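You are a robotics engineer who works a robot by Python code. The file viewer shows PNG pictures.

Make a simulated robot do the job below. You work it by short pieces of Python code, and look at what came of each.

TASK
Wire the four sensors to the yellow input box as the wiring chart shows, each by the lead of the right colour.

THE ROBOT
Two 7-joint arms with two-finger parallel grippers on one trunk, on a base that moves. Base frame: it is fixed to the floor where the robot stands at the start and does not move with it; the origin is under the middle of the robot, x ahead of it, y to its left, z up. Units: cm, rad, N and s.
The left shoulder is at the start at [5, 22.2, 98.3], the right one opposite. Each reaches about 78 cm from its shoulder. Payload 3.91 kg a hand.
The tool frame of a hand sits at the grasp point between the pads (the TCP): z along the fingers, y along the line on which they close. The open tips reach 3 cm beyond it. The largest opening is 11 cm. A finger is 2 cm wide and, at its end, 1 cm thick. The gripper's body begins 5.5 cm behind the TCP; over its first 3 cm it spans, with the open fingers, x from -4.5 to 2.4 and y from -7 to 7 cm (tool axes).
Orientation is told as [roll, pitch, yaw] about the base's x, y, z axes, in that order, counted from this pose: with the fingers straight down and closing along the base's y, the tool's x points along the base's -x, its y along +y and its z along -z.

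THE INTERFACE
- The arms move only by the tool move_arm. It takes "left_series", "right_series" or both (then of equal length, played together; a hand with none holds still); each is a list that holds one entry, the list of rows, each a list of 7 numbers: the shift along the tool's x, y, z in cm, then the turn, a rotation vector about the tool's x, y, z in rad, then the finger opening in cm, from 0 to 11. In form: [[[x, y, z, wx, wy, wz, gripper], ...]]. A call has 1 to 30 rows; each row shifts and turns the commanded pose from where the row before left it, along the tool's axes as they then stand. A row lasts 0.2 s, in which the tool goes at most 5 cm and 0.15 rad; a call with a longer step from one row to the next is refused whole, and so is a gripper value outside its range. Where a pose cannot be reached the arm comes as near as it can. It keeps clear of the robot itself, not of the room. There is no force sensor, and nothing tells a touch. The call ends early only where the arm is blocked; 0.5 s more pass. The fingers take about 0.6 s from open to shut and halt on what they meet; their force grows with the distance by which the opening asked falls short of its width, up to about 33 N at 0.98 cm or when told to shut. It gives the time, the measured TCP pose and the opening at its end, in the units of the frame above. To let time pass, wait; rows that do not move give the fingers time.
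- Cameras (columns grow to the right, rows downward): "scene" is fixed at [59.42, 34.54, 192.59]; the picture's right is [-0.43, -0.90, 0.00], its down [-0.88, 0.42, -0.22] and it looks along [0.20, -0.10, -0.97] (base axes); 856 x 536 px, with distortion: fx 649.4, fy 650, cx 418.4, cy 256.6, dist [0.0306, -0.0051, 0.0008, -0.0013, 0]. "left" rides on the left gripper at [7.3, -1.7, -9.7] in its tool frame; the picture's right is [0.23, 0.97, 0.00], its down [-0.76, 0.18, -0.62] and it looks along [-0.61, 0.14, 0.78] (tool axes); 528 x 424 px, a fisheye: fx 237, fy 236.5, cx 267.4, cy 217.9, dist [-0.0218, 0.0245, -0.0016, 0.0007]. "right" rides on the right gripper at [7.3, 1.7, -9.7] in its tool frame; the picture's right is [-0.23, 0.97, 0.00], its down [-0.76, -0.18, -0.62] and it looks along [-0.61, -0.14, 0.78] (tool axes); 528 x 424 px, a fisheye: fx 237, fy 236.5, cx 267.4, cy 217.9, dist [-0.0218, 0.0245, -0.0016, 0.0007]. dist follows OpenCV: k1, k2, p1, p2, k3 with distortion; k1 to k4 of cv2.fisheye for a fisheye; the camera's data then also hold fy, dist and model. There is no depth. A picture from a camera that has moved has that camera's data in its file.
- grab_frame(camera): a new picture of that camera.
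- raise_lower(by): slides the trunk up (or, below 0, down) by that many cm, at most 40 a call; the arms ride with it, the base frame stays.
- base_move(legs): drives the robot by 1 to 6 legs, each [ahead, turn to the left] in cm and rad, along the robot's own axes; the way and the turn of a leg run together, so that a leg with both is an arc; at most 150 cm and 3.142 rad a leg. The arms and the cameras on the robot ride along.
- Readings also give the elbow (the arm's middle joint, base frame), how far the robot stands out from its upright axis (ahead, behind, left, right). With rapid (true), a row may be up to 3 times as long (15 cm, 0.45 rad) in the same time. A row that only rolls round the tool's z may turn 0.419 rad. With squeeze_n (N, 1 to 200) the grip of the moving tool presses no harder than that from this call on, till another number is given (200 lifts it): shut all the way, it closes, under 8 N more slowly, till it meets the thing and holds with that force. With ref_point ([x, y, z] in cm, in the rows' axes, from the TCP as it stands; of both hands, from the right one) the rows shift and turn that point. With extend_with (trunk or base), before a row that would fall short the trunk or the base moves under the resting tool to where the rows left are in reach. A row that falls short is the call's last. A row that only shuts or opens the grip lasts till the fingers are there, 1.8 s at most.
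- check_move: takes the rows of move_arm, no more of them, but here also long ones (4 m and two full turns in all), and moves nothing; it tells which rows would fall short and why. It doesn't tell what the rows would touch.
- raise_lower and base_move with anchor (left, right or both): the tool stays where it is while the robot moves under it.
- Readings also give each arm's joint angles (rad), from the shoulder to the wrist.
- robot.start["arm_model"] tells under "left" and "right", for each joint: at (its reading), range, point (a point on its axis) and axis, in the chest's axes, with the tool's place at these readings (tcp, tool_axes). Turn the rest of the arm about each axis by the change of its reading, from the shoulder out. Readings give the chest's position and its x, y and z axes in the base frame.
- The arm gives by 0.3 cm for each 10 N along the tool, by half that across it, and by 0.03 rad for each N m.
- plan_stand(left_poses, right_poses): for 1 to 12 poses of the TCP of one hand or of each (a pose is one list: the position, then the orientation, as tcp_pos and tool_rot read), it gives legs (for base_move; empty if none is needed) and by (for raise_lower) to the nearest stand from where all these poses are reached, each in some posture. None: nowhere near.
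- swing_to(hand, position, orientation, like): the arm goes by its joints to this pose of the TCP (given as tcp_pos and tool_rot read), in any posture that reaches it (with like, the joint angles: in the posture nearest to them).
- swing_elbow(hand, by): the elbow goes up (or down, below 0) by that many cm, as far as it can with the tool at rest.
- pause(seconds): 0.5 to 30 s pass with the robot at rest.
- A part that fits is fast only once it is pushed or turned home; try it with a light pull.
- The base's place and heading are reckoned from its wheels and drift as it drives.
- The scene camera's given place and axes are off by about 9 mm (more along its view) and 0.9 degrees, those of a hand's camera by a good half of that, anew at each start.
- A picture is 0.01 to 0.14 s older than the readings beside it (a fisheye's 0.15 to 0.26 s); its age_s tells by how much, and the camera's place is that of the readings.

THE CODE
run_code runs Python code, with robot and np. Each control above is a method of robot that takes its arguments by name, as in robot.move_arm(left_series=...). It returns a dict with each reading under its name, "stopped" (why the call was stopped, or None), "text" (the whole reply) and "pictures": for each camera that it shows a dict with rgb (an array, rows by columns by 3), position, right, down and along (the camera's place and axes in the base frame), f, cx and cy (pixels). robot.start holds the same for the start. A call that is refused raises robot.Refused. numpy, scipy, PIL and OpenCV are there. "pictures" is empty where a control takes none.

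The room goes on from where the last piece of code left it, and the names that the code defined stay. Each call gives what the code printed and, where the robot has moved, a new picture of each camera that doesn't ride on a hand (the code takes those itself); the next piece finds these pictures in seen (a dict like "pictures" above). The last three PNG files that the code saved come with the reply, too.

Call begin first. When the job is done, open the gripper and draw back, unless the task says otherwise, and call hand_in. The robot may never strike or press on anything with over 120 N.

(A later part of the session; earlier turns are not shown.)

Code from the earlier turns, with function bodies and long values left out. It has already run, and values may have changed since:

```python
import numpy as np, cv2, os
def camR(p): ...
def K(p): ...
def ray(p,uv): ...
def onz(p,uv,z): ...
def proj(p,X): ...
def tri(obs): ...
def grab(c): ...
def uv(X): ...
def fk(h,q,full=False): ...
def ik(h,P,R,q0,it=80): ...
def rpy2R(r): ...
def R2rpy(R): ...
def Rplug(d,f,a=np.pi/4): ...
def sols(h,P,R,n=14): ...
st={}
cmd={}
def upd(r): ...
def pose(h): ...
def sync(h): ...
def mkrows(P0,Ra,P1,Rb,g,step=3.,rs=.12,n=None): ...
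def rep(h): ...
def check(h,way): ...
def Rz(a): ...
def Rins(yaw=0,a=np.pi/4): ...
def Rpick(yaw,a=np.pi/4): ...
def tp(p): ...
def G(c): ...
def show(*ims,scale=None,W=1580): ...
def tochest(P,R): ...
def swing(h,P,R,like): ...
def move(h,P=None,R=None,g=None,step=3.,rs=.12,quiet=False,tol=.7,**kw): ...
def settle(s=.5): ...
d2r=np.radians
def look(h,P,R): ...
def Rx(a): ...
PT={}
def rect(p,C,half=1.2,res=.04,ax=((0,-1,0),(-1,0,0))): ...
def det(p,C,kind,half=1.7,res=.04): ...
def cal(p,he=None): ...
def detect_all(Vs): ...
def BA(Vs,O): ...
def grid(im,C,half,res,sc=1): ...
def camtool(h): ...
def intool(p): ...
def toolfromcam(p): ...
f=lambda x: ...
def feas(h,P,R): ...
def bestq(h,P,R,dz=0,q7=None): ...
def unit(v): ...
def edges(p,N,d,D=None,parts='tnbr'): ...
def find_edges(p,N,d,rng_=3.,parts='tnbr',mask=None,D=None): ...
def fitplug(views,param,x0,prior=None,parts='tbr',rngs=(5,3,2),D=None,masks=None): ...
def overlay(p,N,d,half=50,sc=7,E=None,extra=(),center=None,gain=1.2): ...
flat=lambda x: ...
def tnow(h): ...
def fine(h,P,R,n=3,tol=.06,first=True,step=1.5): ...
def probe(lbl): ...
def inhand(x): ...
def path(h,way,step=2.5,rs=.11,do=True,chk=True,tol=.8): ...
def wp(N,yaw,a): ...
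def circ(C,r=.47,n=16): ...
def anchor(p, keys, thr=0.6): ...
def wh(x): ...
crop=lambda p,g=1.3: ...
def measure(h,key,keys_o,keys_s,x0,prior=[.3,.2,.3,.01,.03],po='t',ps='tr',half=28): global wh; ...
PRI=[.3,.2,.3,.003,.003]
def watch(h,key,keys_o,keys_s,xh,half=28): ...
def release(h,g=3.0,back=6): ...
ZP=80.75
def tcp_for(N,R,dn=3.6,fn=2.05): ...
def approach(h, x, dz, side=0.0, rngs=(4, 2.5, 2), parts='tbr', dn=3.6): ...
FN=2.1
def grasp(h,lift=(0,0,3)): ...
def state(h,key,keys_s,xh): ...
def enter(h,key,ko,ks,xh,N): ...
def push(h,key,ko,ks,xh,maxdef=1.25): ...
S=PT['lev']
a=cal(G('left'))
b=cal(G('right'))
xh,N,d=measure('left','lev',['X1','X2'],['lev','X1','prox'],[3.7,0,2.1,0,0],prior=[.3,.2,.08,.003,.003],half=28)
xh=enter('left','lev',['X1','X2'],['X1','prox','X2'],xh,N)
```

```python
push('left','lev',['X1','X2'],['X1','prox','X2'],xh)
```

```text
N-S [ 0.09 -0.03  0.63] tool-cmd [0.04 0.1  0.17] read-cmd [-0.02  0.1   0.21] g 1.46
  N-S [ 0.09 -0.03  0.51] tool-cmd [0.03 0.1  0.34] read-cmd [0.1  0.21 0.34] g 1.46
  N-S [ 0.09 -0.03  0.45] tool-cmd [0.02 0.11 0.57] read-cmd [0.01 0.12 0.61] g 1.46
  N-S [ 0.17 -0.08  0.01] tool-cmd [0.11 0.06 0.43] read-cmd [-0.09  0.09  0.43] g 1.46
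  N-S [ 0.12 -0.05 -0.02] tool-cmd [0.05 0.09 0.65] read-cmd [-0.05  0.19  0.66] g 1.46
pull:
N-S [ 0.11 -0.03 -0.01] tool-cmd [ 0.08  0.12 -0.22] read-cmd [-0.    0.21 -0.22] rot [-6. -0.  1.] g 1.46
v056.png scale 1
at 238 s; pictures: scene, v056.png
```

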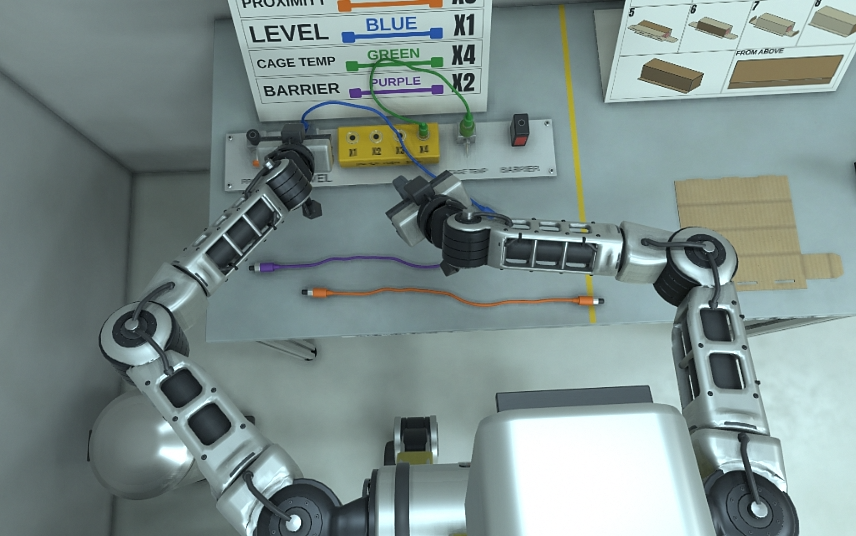

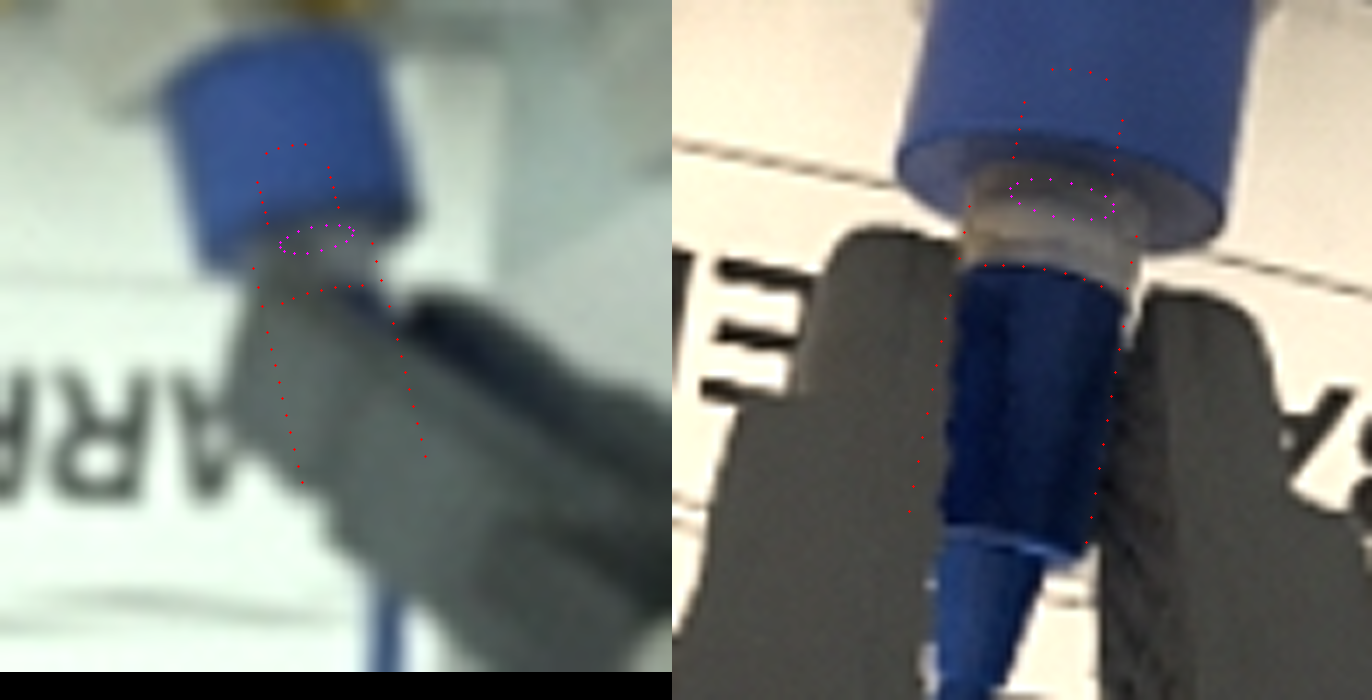

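```python
move('left',cmd['left'][0]+(0,0,-.22),quiet=True)
path('right',[((72,46,100),Rins(.6,d2r(60))),((75,40,97),Rins(.6,d2r(85)))])
release('left')
path('left',[((72,74,102),Rins(-.4,d2r(70)))])
settle(); a=cal(G('left')); b=cal(G('right')); sc=cal(G('scene')); show(a['rgb'],b['rgb'])
A_,B_=onz(sc,(504,224),ZP),onz(sc,(485,209),ZP); d=unit(A_-B_); x=[*(A_-1.15*d)[:2],np.arctan2(d[1],d[0])]; print(x)
```

```text
right P [75.17 40.1  97.13] err [0.17 0.1  0.13] rot err [ 2.  3. -1.] g 0.0 q [ 1.43  0.35 -1.5   1.39  1.4  -1.49  0.44] elb [ 57.4   15.47 116.28] chest 120.24 
left P [80.05 74.35 93.99] err [-0.29  0.17 -0.22] rot err [-6.  3.  0.] g 3.04 q [ 1.28  1.03 -1.61  1.78  0.63 -0.85  1.15] elb [ 45.3   92.55 115.14] chest 120.24 
left P [ 72.02  74.17 101.84] err [ 0.02  0.17 -0.16] rot err [-3.  6. -4.] g 3.04 q [ 1.63  1.15 -1.65  1.88  1.48 -1.22  0.35] elb [ 43.14  94.47 120.57] chest 119.77 
v057.png scale 1.496
[np.float64(72.79772201124312), np.float64(41.1574688236072), np.float64(-2.3106627902076617)]
at 246 s; pictures: scene, v057.png
```

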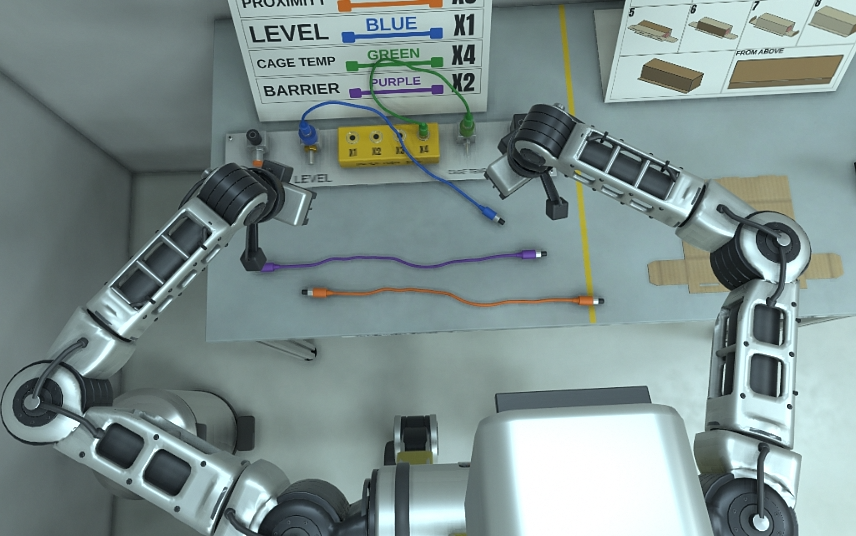

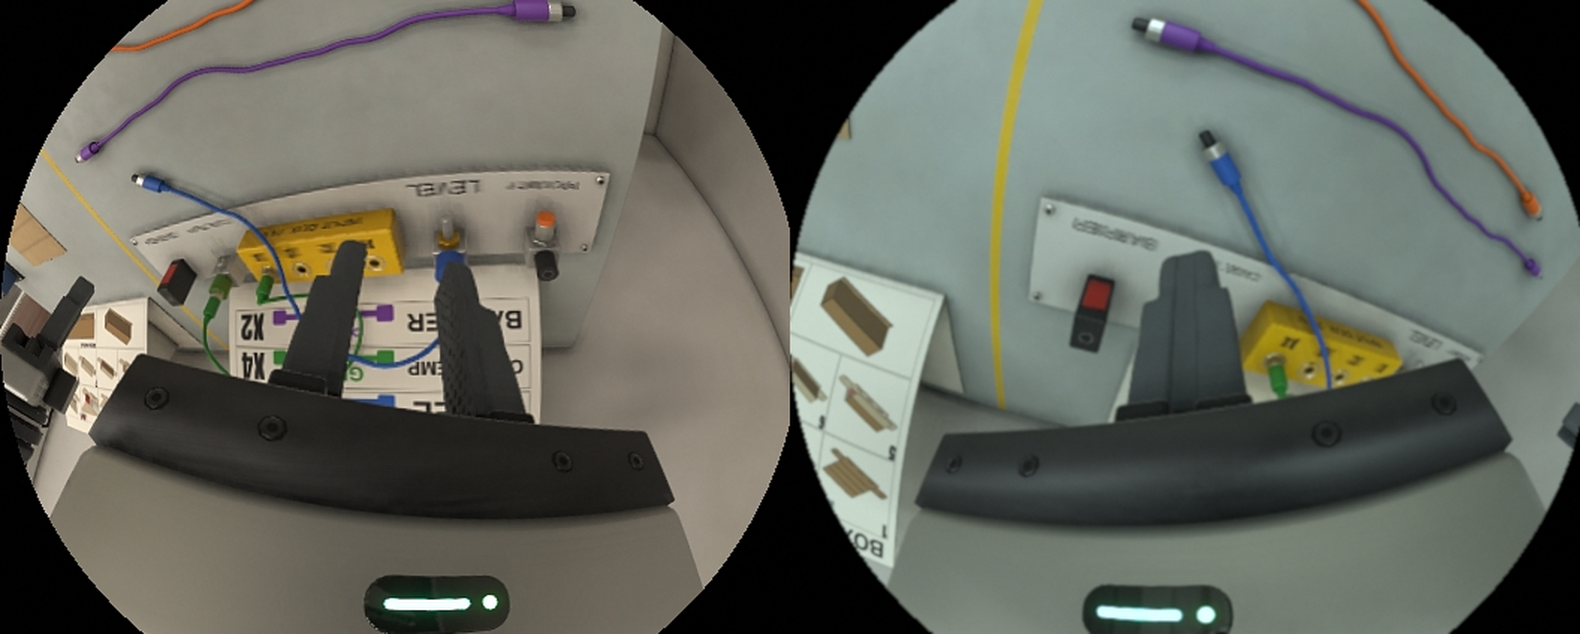

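```python
x=fitplug([b],flat,x,rngs=(6,3,2)); print(x)
path('right',[((70,26,103),Rins(.4,d2r(65))),((64,14,104),Rins(.3,d2r(55)))])
def vert_pose(x,dz=0,a=90):
    # grasp at the body's middle with the fingers leaning (a-90) deg toward the tip
    N,d=flat(x); R=Rins(x[2]+np.pi,d2r(a)); Bc=N-2.1*d
    t=d2r(a-90); low=np.array([-1,0,3.]) if t>0.15 else np.array([0,0,3.])
    P=Bc-R@low; zl=min((R@np.array([sx,0,3.]))[2] for sx in(-1,1)); P[2]=80.12-zl+dz
    return P,R
P,R=vert_pose(x,4)
path('left',[((70,60,101),Rins(.2,d2r(80))),(P+(0,0,9),R),(P,R)])
settle(); p=cal(G('left')); x=fitplug([p],flat,x,rngs=(6,3,2)); print(x,toolfromcam(p)[0]-cmd['left'][0])
show(overlay(p,*flat(x),E=fitplug.E[0],half=70,sc=5),p['rgb'],scale=1)
```

```text
fit n [41] med 0.31
[72.98 41.17 -2.24]
right P [ 64.15  13.94 104.27] err [ 0.15 -0.06  0.27] rot err [-2. -4.  0.] g 0.0 q [ 1.33  1.6  -1.35  2.29  1.29 -0.99  0.47] elb [ 29.83  -6.07 120.33] chest 120.23 
left P [74.16 42.77 86.94] err [-0.12 -0.04 -0.18] rot err [-4.  7.  1.] g 3.04 q [ 1.33 -0.01 -1.69  0.98  1.44 -1.34  1.93] elb [ 58.11  65.91 112.83] chest 119.82 
fit n [41] med 0.11
[72.99 41.03 -2.24] [ 0.02 -0.08 -0.13]
v058.png scale 1
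at 253 s; pictures: scene, v058.png
```

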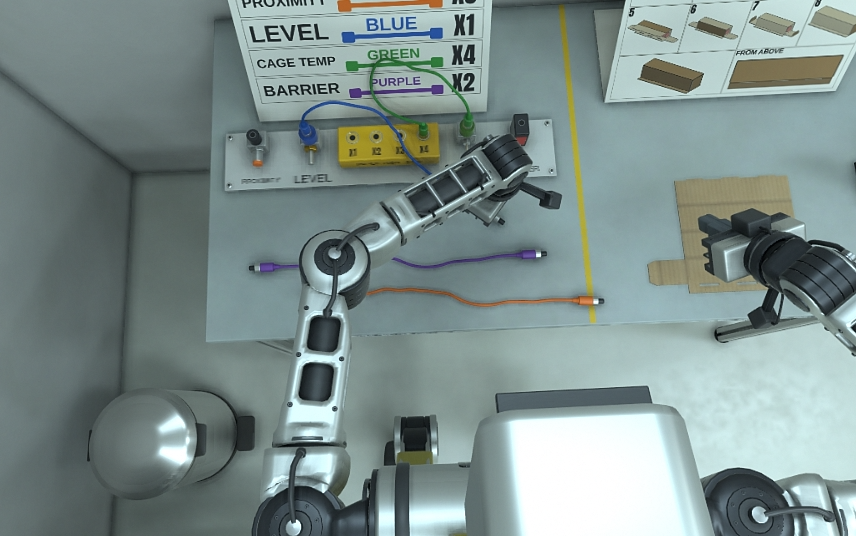

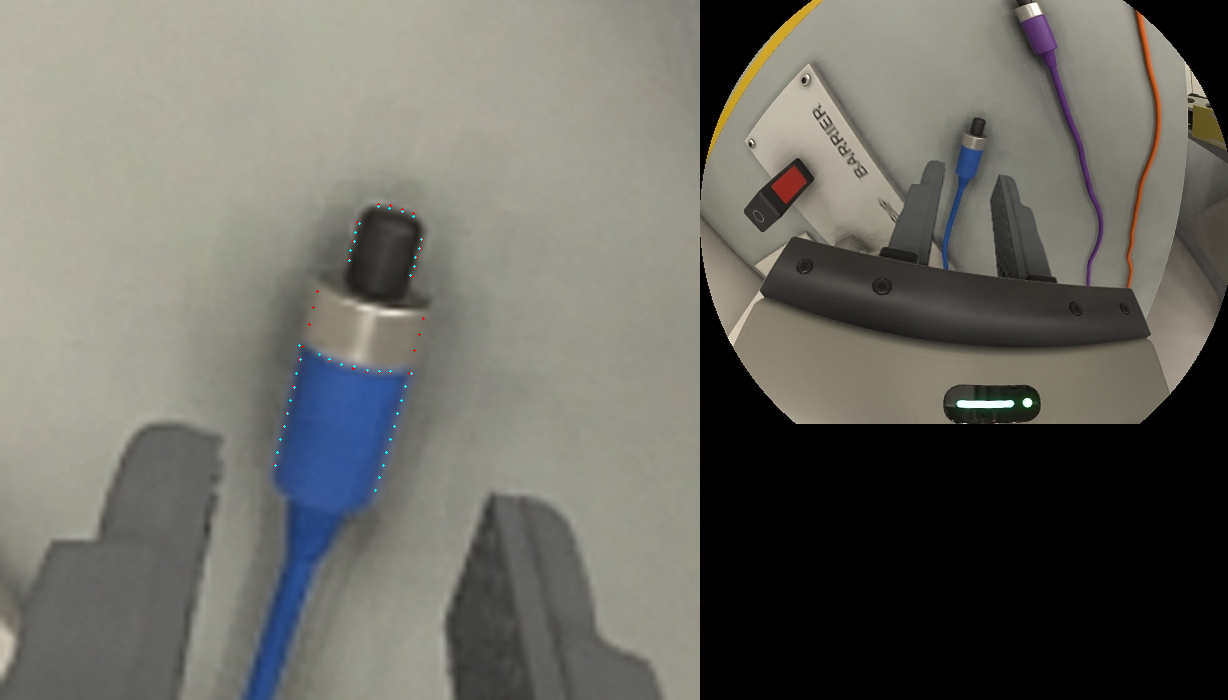

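```python
x2=np.array([72.5,46.,-1.62]); N2,_=flat(x2); print(bestq('left',tcp_for(N2,Rpick(x2[2])),Rpick(x2[2]),0,2))
P,R=vert_pose(x,.2); move('left',P+(.05,.05,0),R,step=1.); move('left',g=0,quiet=True); settle(.5); rep('left')
P2,R2=vert_pose(x2,.2)
path('left',[(P+(0,0,1),R),(P2+(0,0,1),R2)],step=1.5); move('left',P2+(0,0,.03),step=.5,quiet=True); settle()
move('left',g=3.0,quiet=True); settle(.6)
move('left',P2+(0,0,4),step=1.5); settle()
p=cal(G('left')); x=fitplug([p],flat,x2,rngs=(8,4,2)); print(x)
show(overlay(p,*flat(x),E=fitplug.E[0],half=70,sc=5),p['rgb'],scale=1)
```

```text
(np.float64(0.8932190466872765), array([ 0.98,  0.49, -1.4 ,  1.22,  1.89, -0.88,  1.89]), array([ 27.79,  34.53, -14.79]))
left P [74.14 42.84 83.3 ] err [-0.2   0.11 -0.02] rot err [-6.  6. -3.] g 3.04 q [ 1.27 -0.04 -1.74  0.89  1.44 -1.27  1.89] elb [ 57.18  64.83 110.98] chest 120.04 
left P [74.14 42.83 83.31] err [-0.19  0.1  -0.01] rot err [-6.  6. -3.] g 1.43 q [ 1.27 -0.04 -1.73  0.89  1.43 -1.27  1.89] elb [ 57.18  64.83 110.98] chest 120.04 
left P [72.33 48.24 84.34] err [-0.27  0.14  0.02] rot err [-3.  1.  0.] g 1.43 q [ 1.3   0.18 -1.72  1.21  1.38 -1.29  2.6 ] elb [ 57.49  71.71 111.59] chest 120.04 
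left P [72.3  48.18 87.32] err [-0.31  0.08 -0.  ] rot err [-1.  1. -2.] g 3.06 q [ 1.34  0.21 -1.69  1.27  1.4  -1.35  2.62] elb [ 58.04  72.21 112.81] chest 120.04 
fit n [20] med 0.78
[72.33 46.28 -1.92]
v059.png scale 1
at 261 s; pictures: scene, v059.png
```

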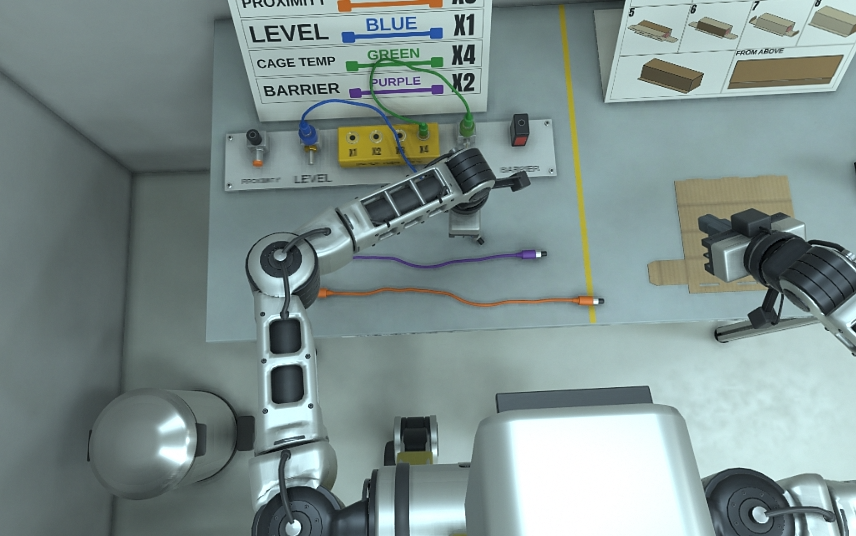

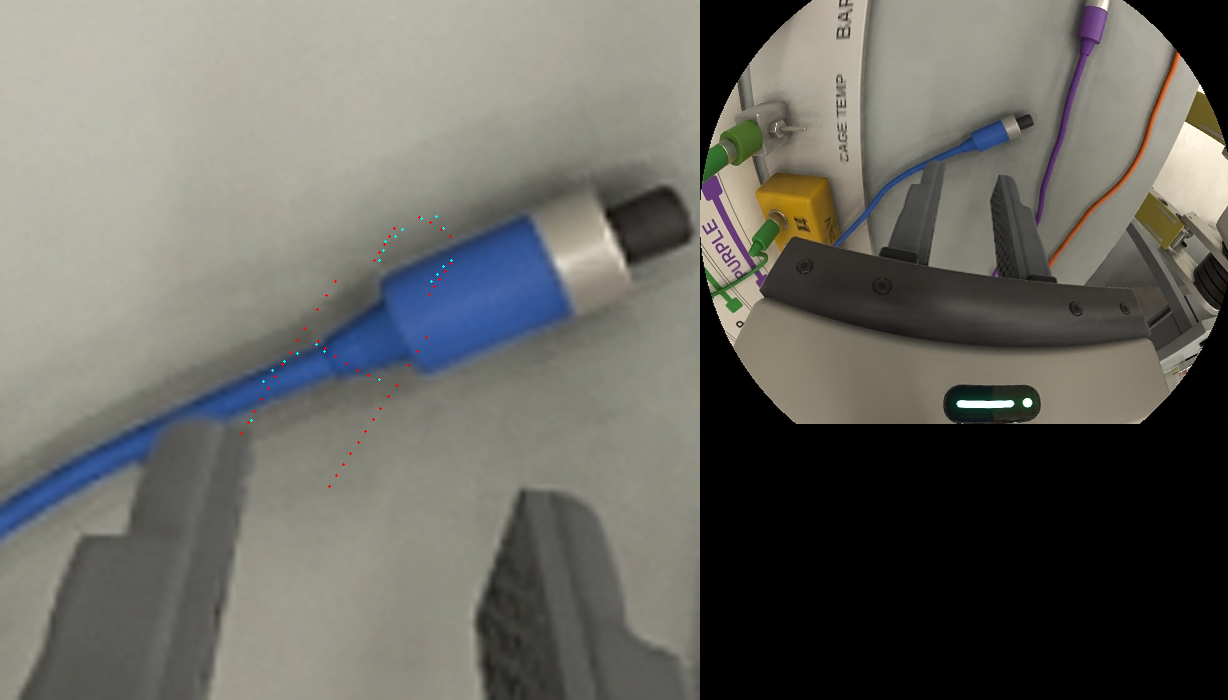

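```python
A_,B_=onz(p,(1032-700,120),ZP),onz(p,(975-700,141),ZP); d=unit(A_-B_); x=[*(A_-1.15*d)[:2],np.arctan2(d[1],d[0])]
x=fitplug([p],flat,x,rngs=(6,3,2)); print(x)
P,R=vert_pose(x,3); path('left',[(P+(0,0,1),R)]); settle()
p=cal(G('left')); x=fitplug([p],flat,x,rngs=(6,3,2)); e=toolfromcam(p)[0]-cmd['left'][0]; print(x,e)
show(overlay(p,*flat(x),E=fitplug.E[0],half=70,sc=5),p['rgb'],scale=1)
```

```text
fit n [41] med 0.2
[69.5 44.8 -2.5]
left P [71.02 46.22 87.17] err [-0.16  0.16  0.05] rot err [ 3. -0. -3.] g 3.06 q [ 1.36  0.16 -1.74  1.28  1.42 -1.32  1.81] elb [ 58.08  70.6  113.34] chest 120.13 
fit n [41] med 0.21
[69.51 44.78 -2.5 ] [-0.18 -0.03  0.05]
v060.png scale 1
at 264 s; pictures: scene, v060.png
```

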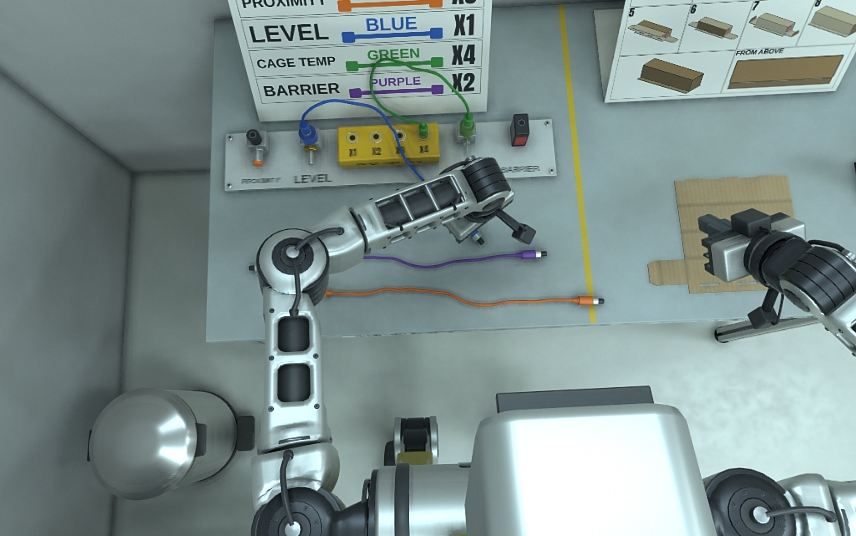

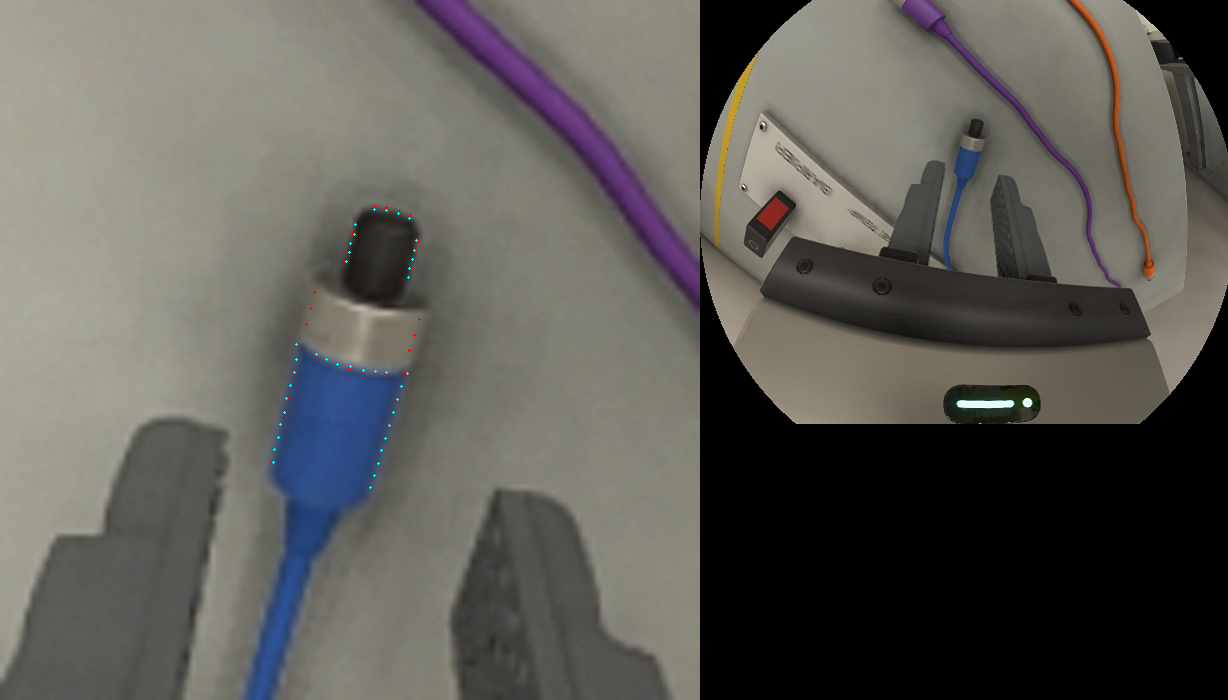

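```python
x2=np.array([74.5,40.5,-1.68]); N2,d2=flat(x2); print(bestq('left',tcp_for(N2,Rpick(x2[2])),Rpick(x2[2]),0,2))
P,R=vert_pose(x,.1); move('left',P-e*(1,1,0),R,step=1.); move('left',g=0,quiet=True); settle(.5); rep('left')
P2,R2=vert_pose(x2,.1)
path('left',[(P+(0,0,1),R),(P2+(0,0,1),R2)],step=1.5); move('left',P2,step=.5,quiet=True); settle()
p0=cal(G('left'))
def tilt_pose(x,a,off=(0,0,0)):
    N,d=flat(x); R=Rins(x[2]+np.pi,d2r(a)); s=(a-90)/45
    A=N-(3.1-.9*s)*d; A[2]=80.12-.08*s
    return A-R@np.array([-1,0,3.])+off,R
path('left',[tilt_pose(x2,a,(0,0,.1)) for a in(100,112,124,135)],do=False)
move('left',g=1.9,quiet=True); settle(.8)
p=cal(G('left')); x=fitplug([p],flat,x2,rngs=(8,4,2),parts='tr'); print(x,st['left_grip_width'],toolfromcam(p)[0]-cmd['left'][0])
show(overlay(p0,*flat(x),half=70,sc=5),overlay(p,*flat(x),E=fitplug.E[0],half=70,sc=5),scale=1)
```

```text
(np.float64(0.6724441856801843), array([ 1.08,  0.27, -1.53,  0.95,  2.05, -0.89,  1.77]), array([ 30.83,  28.26, -13.65]))
left P [71.21 46.09 83.26] err [-0.17  0.03  0.04] rot err [2. 1. 5.] g 3.06 q [ 1.28  0.13 -1.76  1.19  1.38 -1.26  1.77] elb [ 57.38  69.84 111.39] chest 120.13 
left P [71.19 46.08 83.27] err [-0.19  0.01  0.05] rot err [2. 1. 5.] g 1.43 q [ 1.28  0.13 -1.76  1.19  1.38 -1.26  1.77] elb [ 57.38  69.84 111.39] chest 120.13 
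left P [74.53 42.5  83.94] err [-0.2  -0.09 -0.28] rot err [1. 4. 5.] g 1.43 q [ 1.29 -0.06 -1.72  0.87  1.44 -1.3   2.44] elb [ 57.6   64.31 111.06] chest 119.65 
ok
fit n [15] med 0.65
[74.17 40.18 -1.61] 1.97 [-0.16  0.02 -0.19]
v061.png scale 1
at 271 s; pictures: scene, v061.png
```

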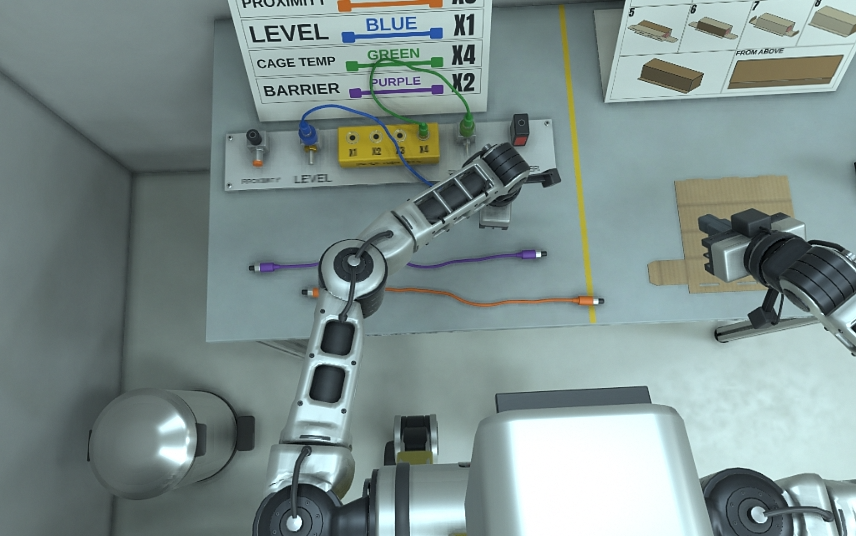

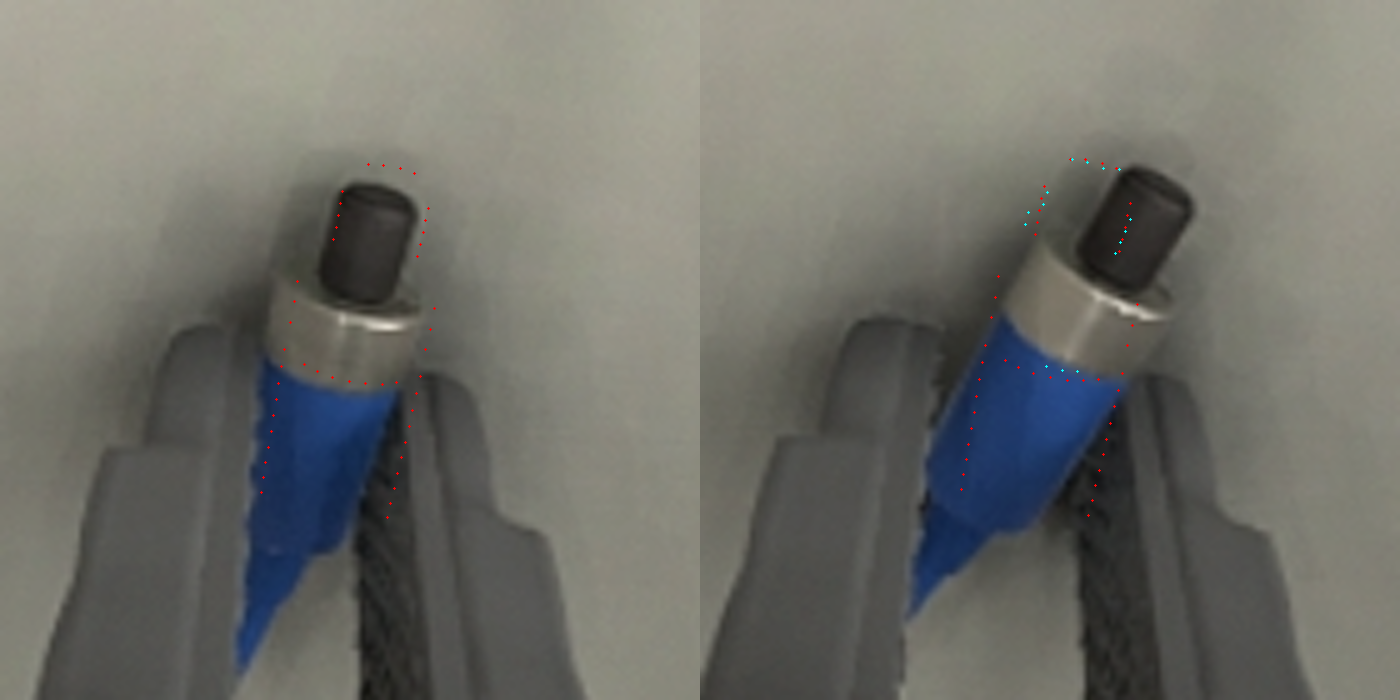

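```python
move('left',g=1.58,quiet=True); settle(.6); print(st['left_grip_width'])
p0=cal(G('left'))
off=np.array([0,-.25,.17])
path('left',[tilt_pose(x2,a,off) for a in(100,112)],rs=.07); settle(); p1=cal(G('left')); print(toolfromcam(p1)[0]-cmd['left'][0])
show(overlay(p0,*flat(x2),half=70,sc=5),overlay(p1,*flat(x2),half=70,sc=5),scale=1)
```

```text
1.6
left P [74.7  43.23 83.44] err [-0.11  0.14  0.03] rot err [-2. -1. -2.] g 1.58 q [ 1.17  0.16 -1.53  1.02  1.54 -1.09  2.25] elb [ 56.62  70.74 108.26] chest 119.65 
[-0.22 -0.08 -0.12]
v062.png scale 1
at 275 s; pictures: scene, v062.png
```

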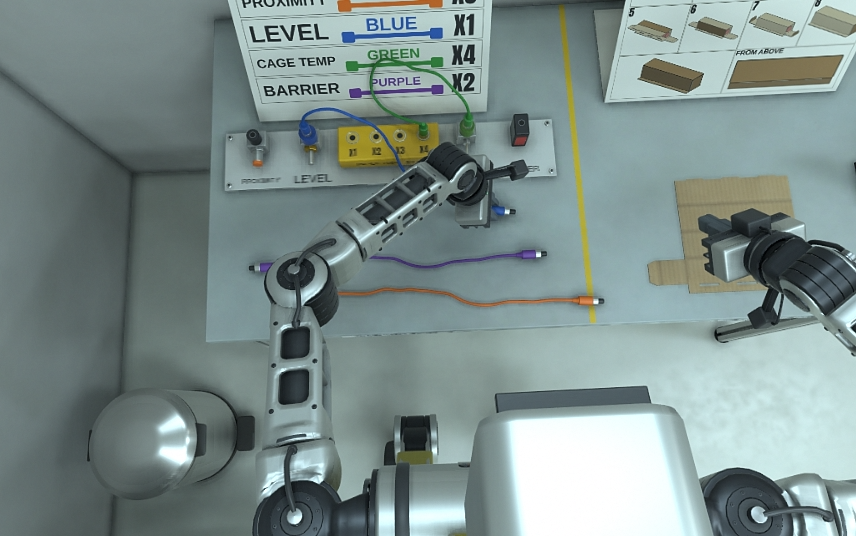

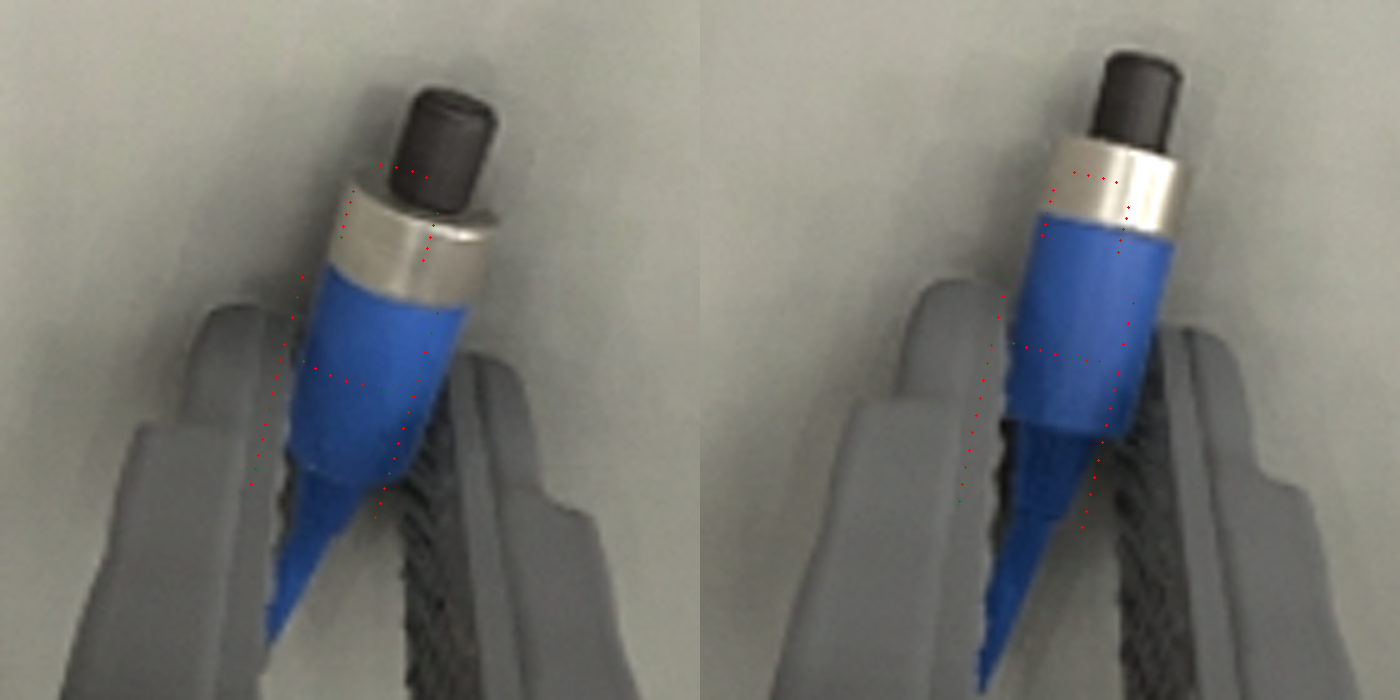

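```python
x=fitplug([p1],flat,[74.05,39.1,-1.72],rngs=(8,4,2),parts='tbr'); print(x)
xt=np.array([x[0]+.25,x[1],-1.68])
path('left',[tilt_pose(xt,a,(0,0,.12)) for a in(116,)],rs=.07,step=.4); settle(); p2=cal(G('left'))
xx=fitplug([p2],flat,x,rngs=(10,5,2),parts='tbr'); print(xx,toolfromcam(p2)[0]-cmd['left'][0])
show(overlay(p1,*flat(x),half=70,sc=5),overlay(p2,*flat(xx),half=70,sc=5),scale=1)
```

```text
fit n [41] med 0.2
[74.06 39.02 -1.68]
left P [74.65 42.03 83.31] err [ 0.01  0.03 -0.02] rot err [-2.  6. -4.] g 1.58 q [ 1.14  0.15 -1.49  0.99  1.58 -1.06  2.2 ] elb [ 56.2   70.74 107.69] chest 119.65 
fit n [27] med 0.65
[74.34 39.71 -1.43] [-0.17 -0.03 -0.1 ]
v063.png scale 1
at 276 s; pictures: scene, v063.png
```

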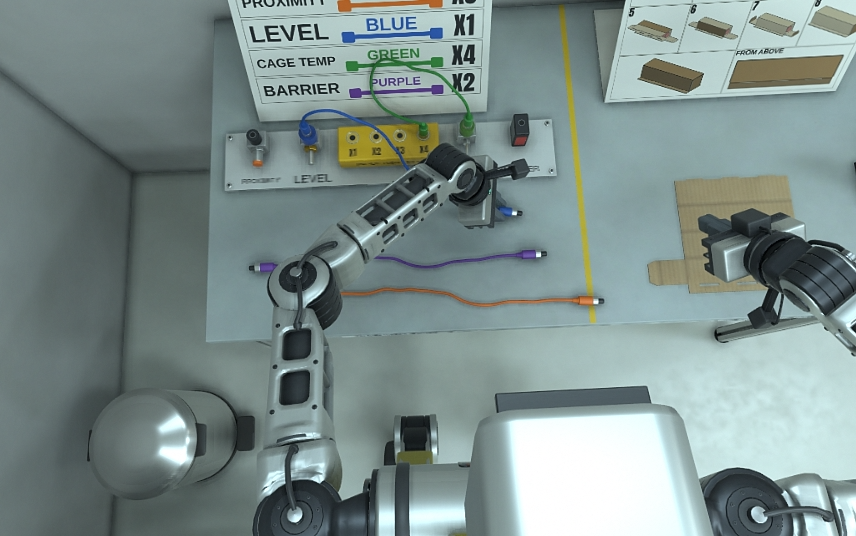

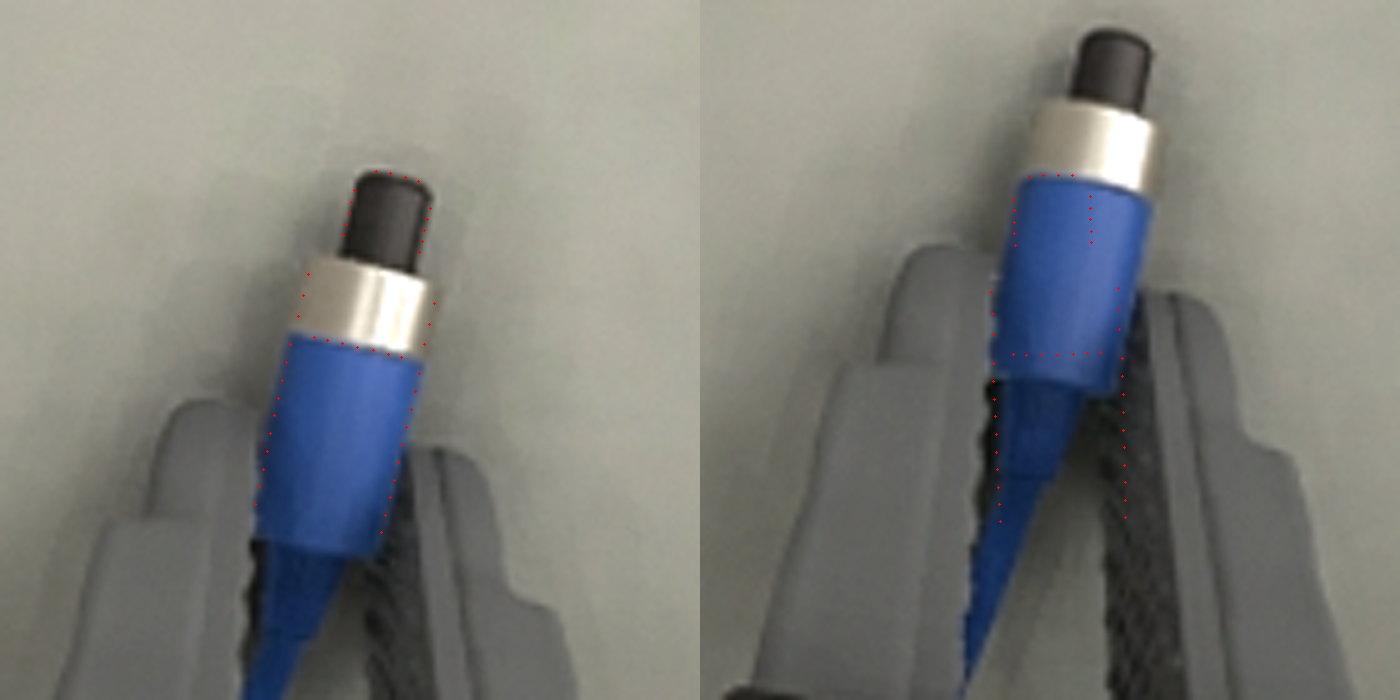

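```python
for yw in(-1.9,-2.1,-2.25):
    Rr=Rpick(yw); Pp=tcp_for((72,38.5,ZP),Rr)
    for dz in(0,-6,-12,-18):
        b_=bestq('left',Pp,Rr,dz,2); print(yw,dz,round(b_[0],2),b_[1],b_[2])
```

```text
-1.9 0 0.56 [ 1.11  0.16 -1.55  0.82  2.11 -1.06  1.58] [ 31.63  24.9  -13.18]
-1.9 -6 0.65 [ 1.22  0.25 -1.56  1.02  2.11 -1.07  1.74] [ 32.57  27.52 -10.08]
-1.9 -12 0.7 [ 1.33  0.3  -1.56  1.14  2.14 -1.09  1.86] [33.22 29.05 -6.83]
-1.9 -18 0.71 [ 1.33  0.31 -1.35  1.21  2.01 -1.24  2.01] [33.21 29.52 -6.38]
-2.1 0 0.31 [ 1.14 -0.09 -1.56  0.35  2.18 -1.34  1.26] [ 31.81  17.67 -12.26]
-2.1 -6 0.49 [ 1.25  0.09 -1.57  0.72  2.19 -1.29  1.47] [33.26 22.77 -9.54]
-2.1 -12 0.56 [ 1.35  0.16 -1.57  0.88  2.22 -1.31  1.6 ] [33.99 24.93 -6.47]
-2.1 -18 0.6 [ 1.46  0.19 -1.55  0.96  2.26 -1.35  1.7 ] [34.41 25.99 -3.3 ]
-2.25 0 -1 None None
-2.25 -6 0.25 [ 1.24 -0.14 -1.43  0.28  2.06 -1.54  1.22] [32.65 16.01 -9.32]
-2.25 -12 0.41 [ 1.37  0.01 -1.59  0.61  2.25 -1.49  1.4 ] [34.15 20.57 -6.11]
-2.25 -18 0.46 [ 1.47  0.06 -1.57  0.73  2.3  -1.52  1.51] [34.68 22.1  -3.  ]
at 276 s; pictures: none, as the robot has not moved
```

```python
move('left',g=3.0,quiet=True); settle(.6)
move('left',cmd['left'][0]+(0,0,6),step=1.5); settle()
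r=upd(robot.raise_lower(by=-10,anchor='both')); settle(); print(r['stopped'])
for h in('left','right'): rep(h)
p=cal(G('left')); show(p['rgb'],scale=2)
```

```text
left P [74.46 42.17 89.19] err [-0.18  0.18 -0.14] rot err [-1.  5. -2.] g 2.96 q [ 1.24  0.21 -1.48  1.15  1.6  -1.13  2.31] elb [ 56.96  72.48 110.15] chest 119.67 
None
left P [74.47 42.01 89.15] err [-0.17  0.01 -0.18] rot err [-2.  5. -0.] g 2.96 q [ 1.4   0.25 -1.42  1.26  1.68 -1.27  2.42] elb [ 58.19  73.57 105.31] chest 110.06 
right P [ 64.01  13.95 104.15] err [ 0.01 -0.05  0.15] rot err [-1. -0. -2.] g 0.0 q [ 1.57  1.54 -1.19  2.23  1.56 -1.31  0.42] elb [ 31.65  -5.5  110.52] chest 110.06 
v064.png scale 2
at 282 s; pictures: scene, v064.png
```

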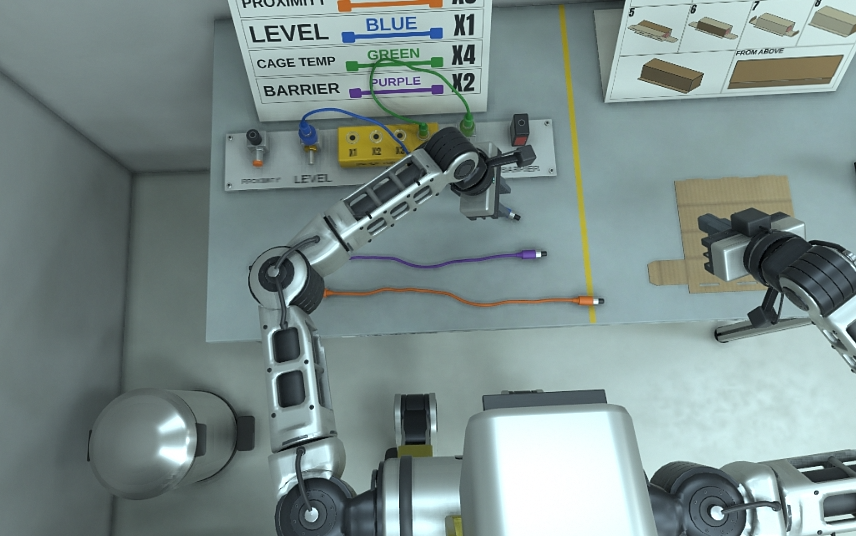

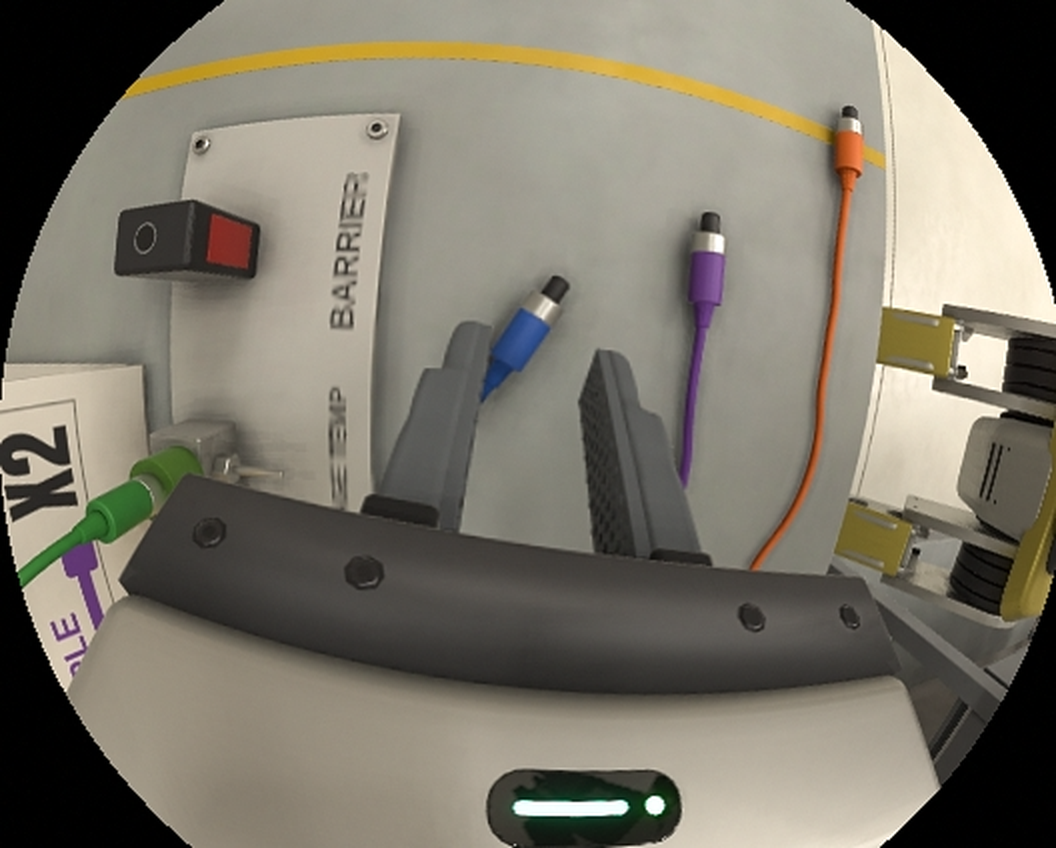

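```python
A_,B_=onz(p,(561/2,279/2),ZP),onz(p,(505/2,365/2),ZP); d=unit(A_-B_); x=[*(A_-1.15*d)[:2],np.arctan2(d[1],d[0])]
x=fitplug([p],flat,x,rngs=(6,3,2)); print(x)
N,d=flat(x); R=Rpick(x[2]); P=tcp_for(N,R,fn=FN); print(bestq('left',P,R,0,2))
path('left',[(P+(0,0,5),R),(P,R)],do=False)
path('left',[(P+(0,0,5),R),(P+(0,0,3),R)],step=1.5,rs=.08); settle()
p=cal(G('left')); x=fitplug([p],flat,x,rngs=(6,3,2)); print(x,toolfromcam(p)[0]-cmd['left'][0])
show(p['rgb'],G('right')['rgb'])
```

```text
fit n [41] med 0.11
[73.5  38.22 -2.07]
(np.float64(0.48416460795357535), array([ 1.31,  0.08, -1.56,  0.71,  2.21, -1.32,  1.53]), array([33.82, 22.68, -7.67]))
ok
left P [74.89 41.4  85.62] err [-0.34  0.02 -0.23] rot err [-9.  2. -0.] g 2.96 q [ 1.24  0.1  -1.25  0.8   1.92 -1.44  1.65] elb [ 57.51  68.99 100.66] chest 110.06 
fit n [41] med 0.1
[73.36 38.25 -2.07] [-0.39 -0.13 -0.33]
v065.png scale 1.496
at 285 s; pictures: scene, v065.png
```

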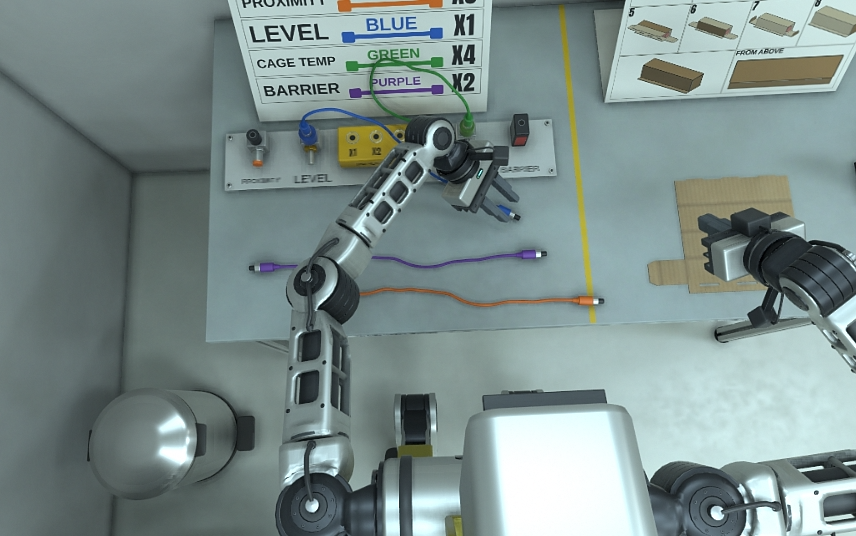

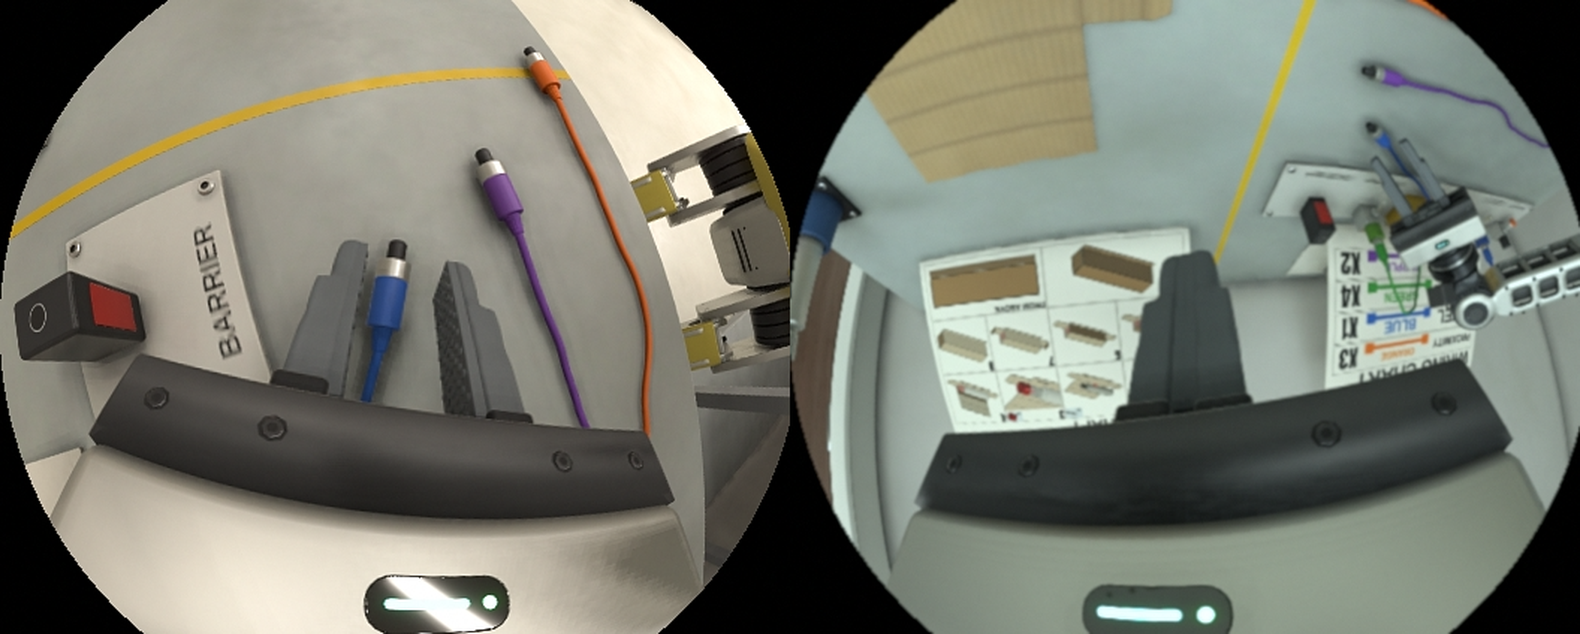

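```python
x=approach('left',x,1.3)
x=approach('left',x,0.)
xh=grasp('left',lift=(0,.5,3))
```

```text
fit n [41] med 0.11
plug [73.36 38.25 -2.07] shift [ 0.24  0.15 -1.42] tool-cmd [-0.38 -0.12 -0.28]
fit n [41] med 0.21
plug [73.48 38.19 -2.07] shift [-0.04 -0.11 -1.48] tool-cmd [-0.22 -0.07 -0.1 ]
z cam 82.70972370250385 read 82.84 cmd 82.95435645169275
z cam 82.75232544610617 read 82.88 g 1.41
left P [75.38 41.92 85.76] err [-0.04  0.   -0.19] rot err [-7.  4. -1.] g 1.43 q [ 1.23  0.1  -1.23  0.79  1.91 -1.46  1.65] elb [ 57.63  69.27 100.73] chest 110.06 
fit n [21] med 0.18
[ 3.63 -0.03  2.06 -0.    0.  ]
v066.png scale 1
at 291 s; pictures: scene, v066.png
```

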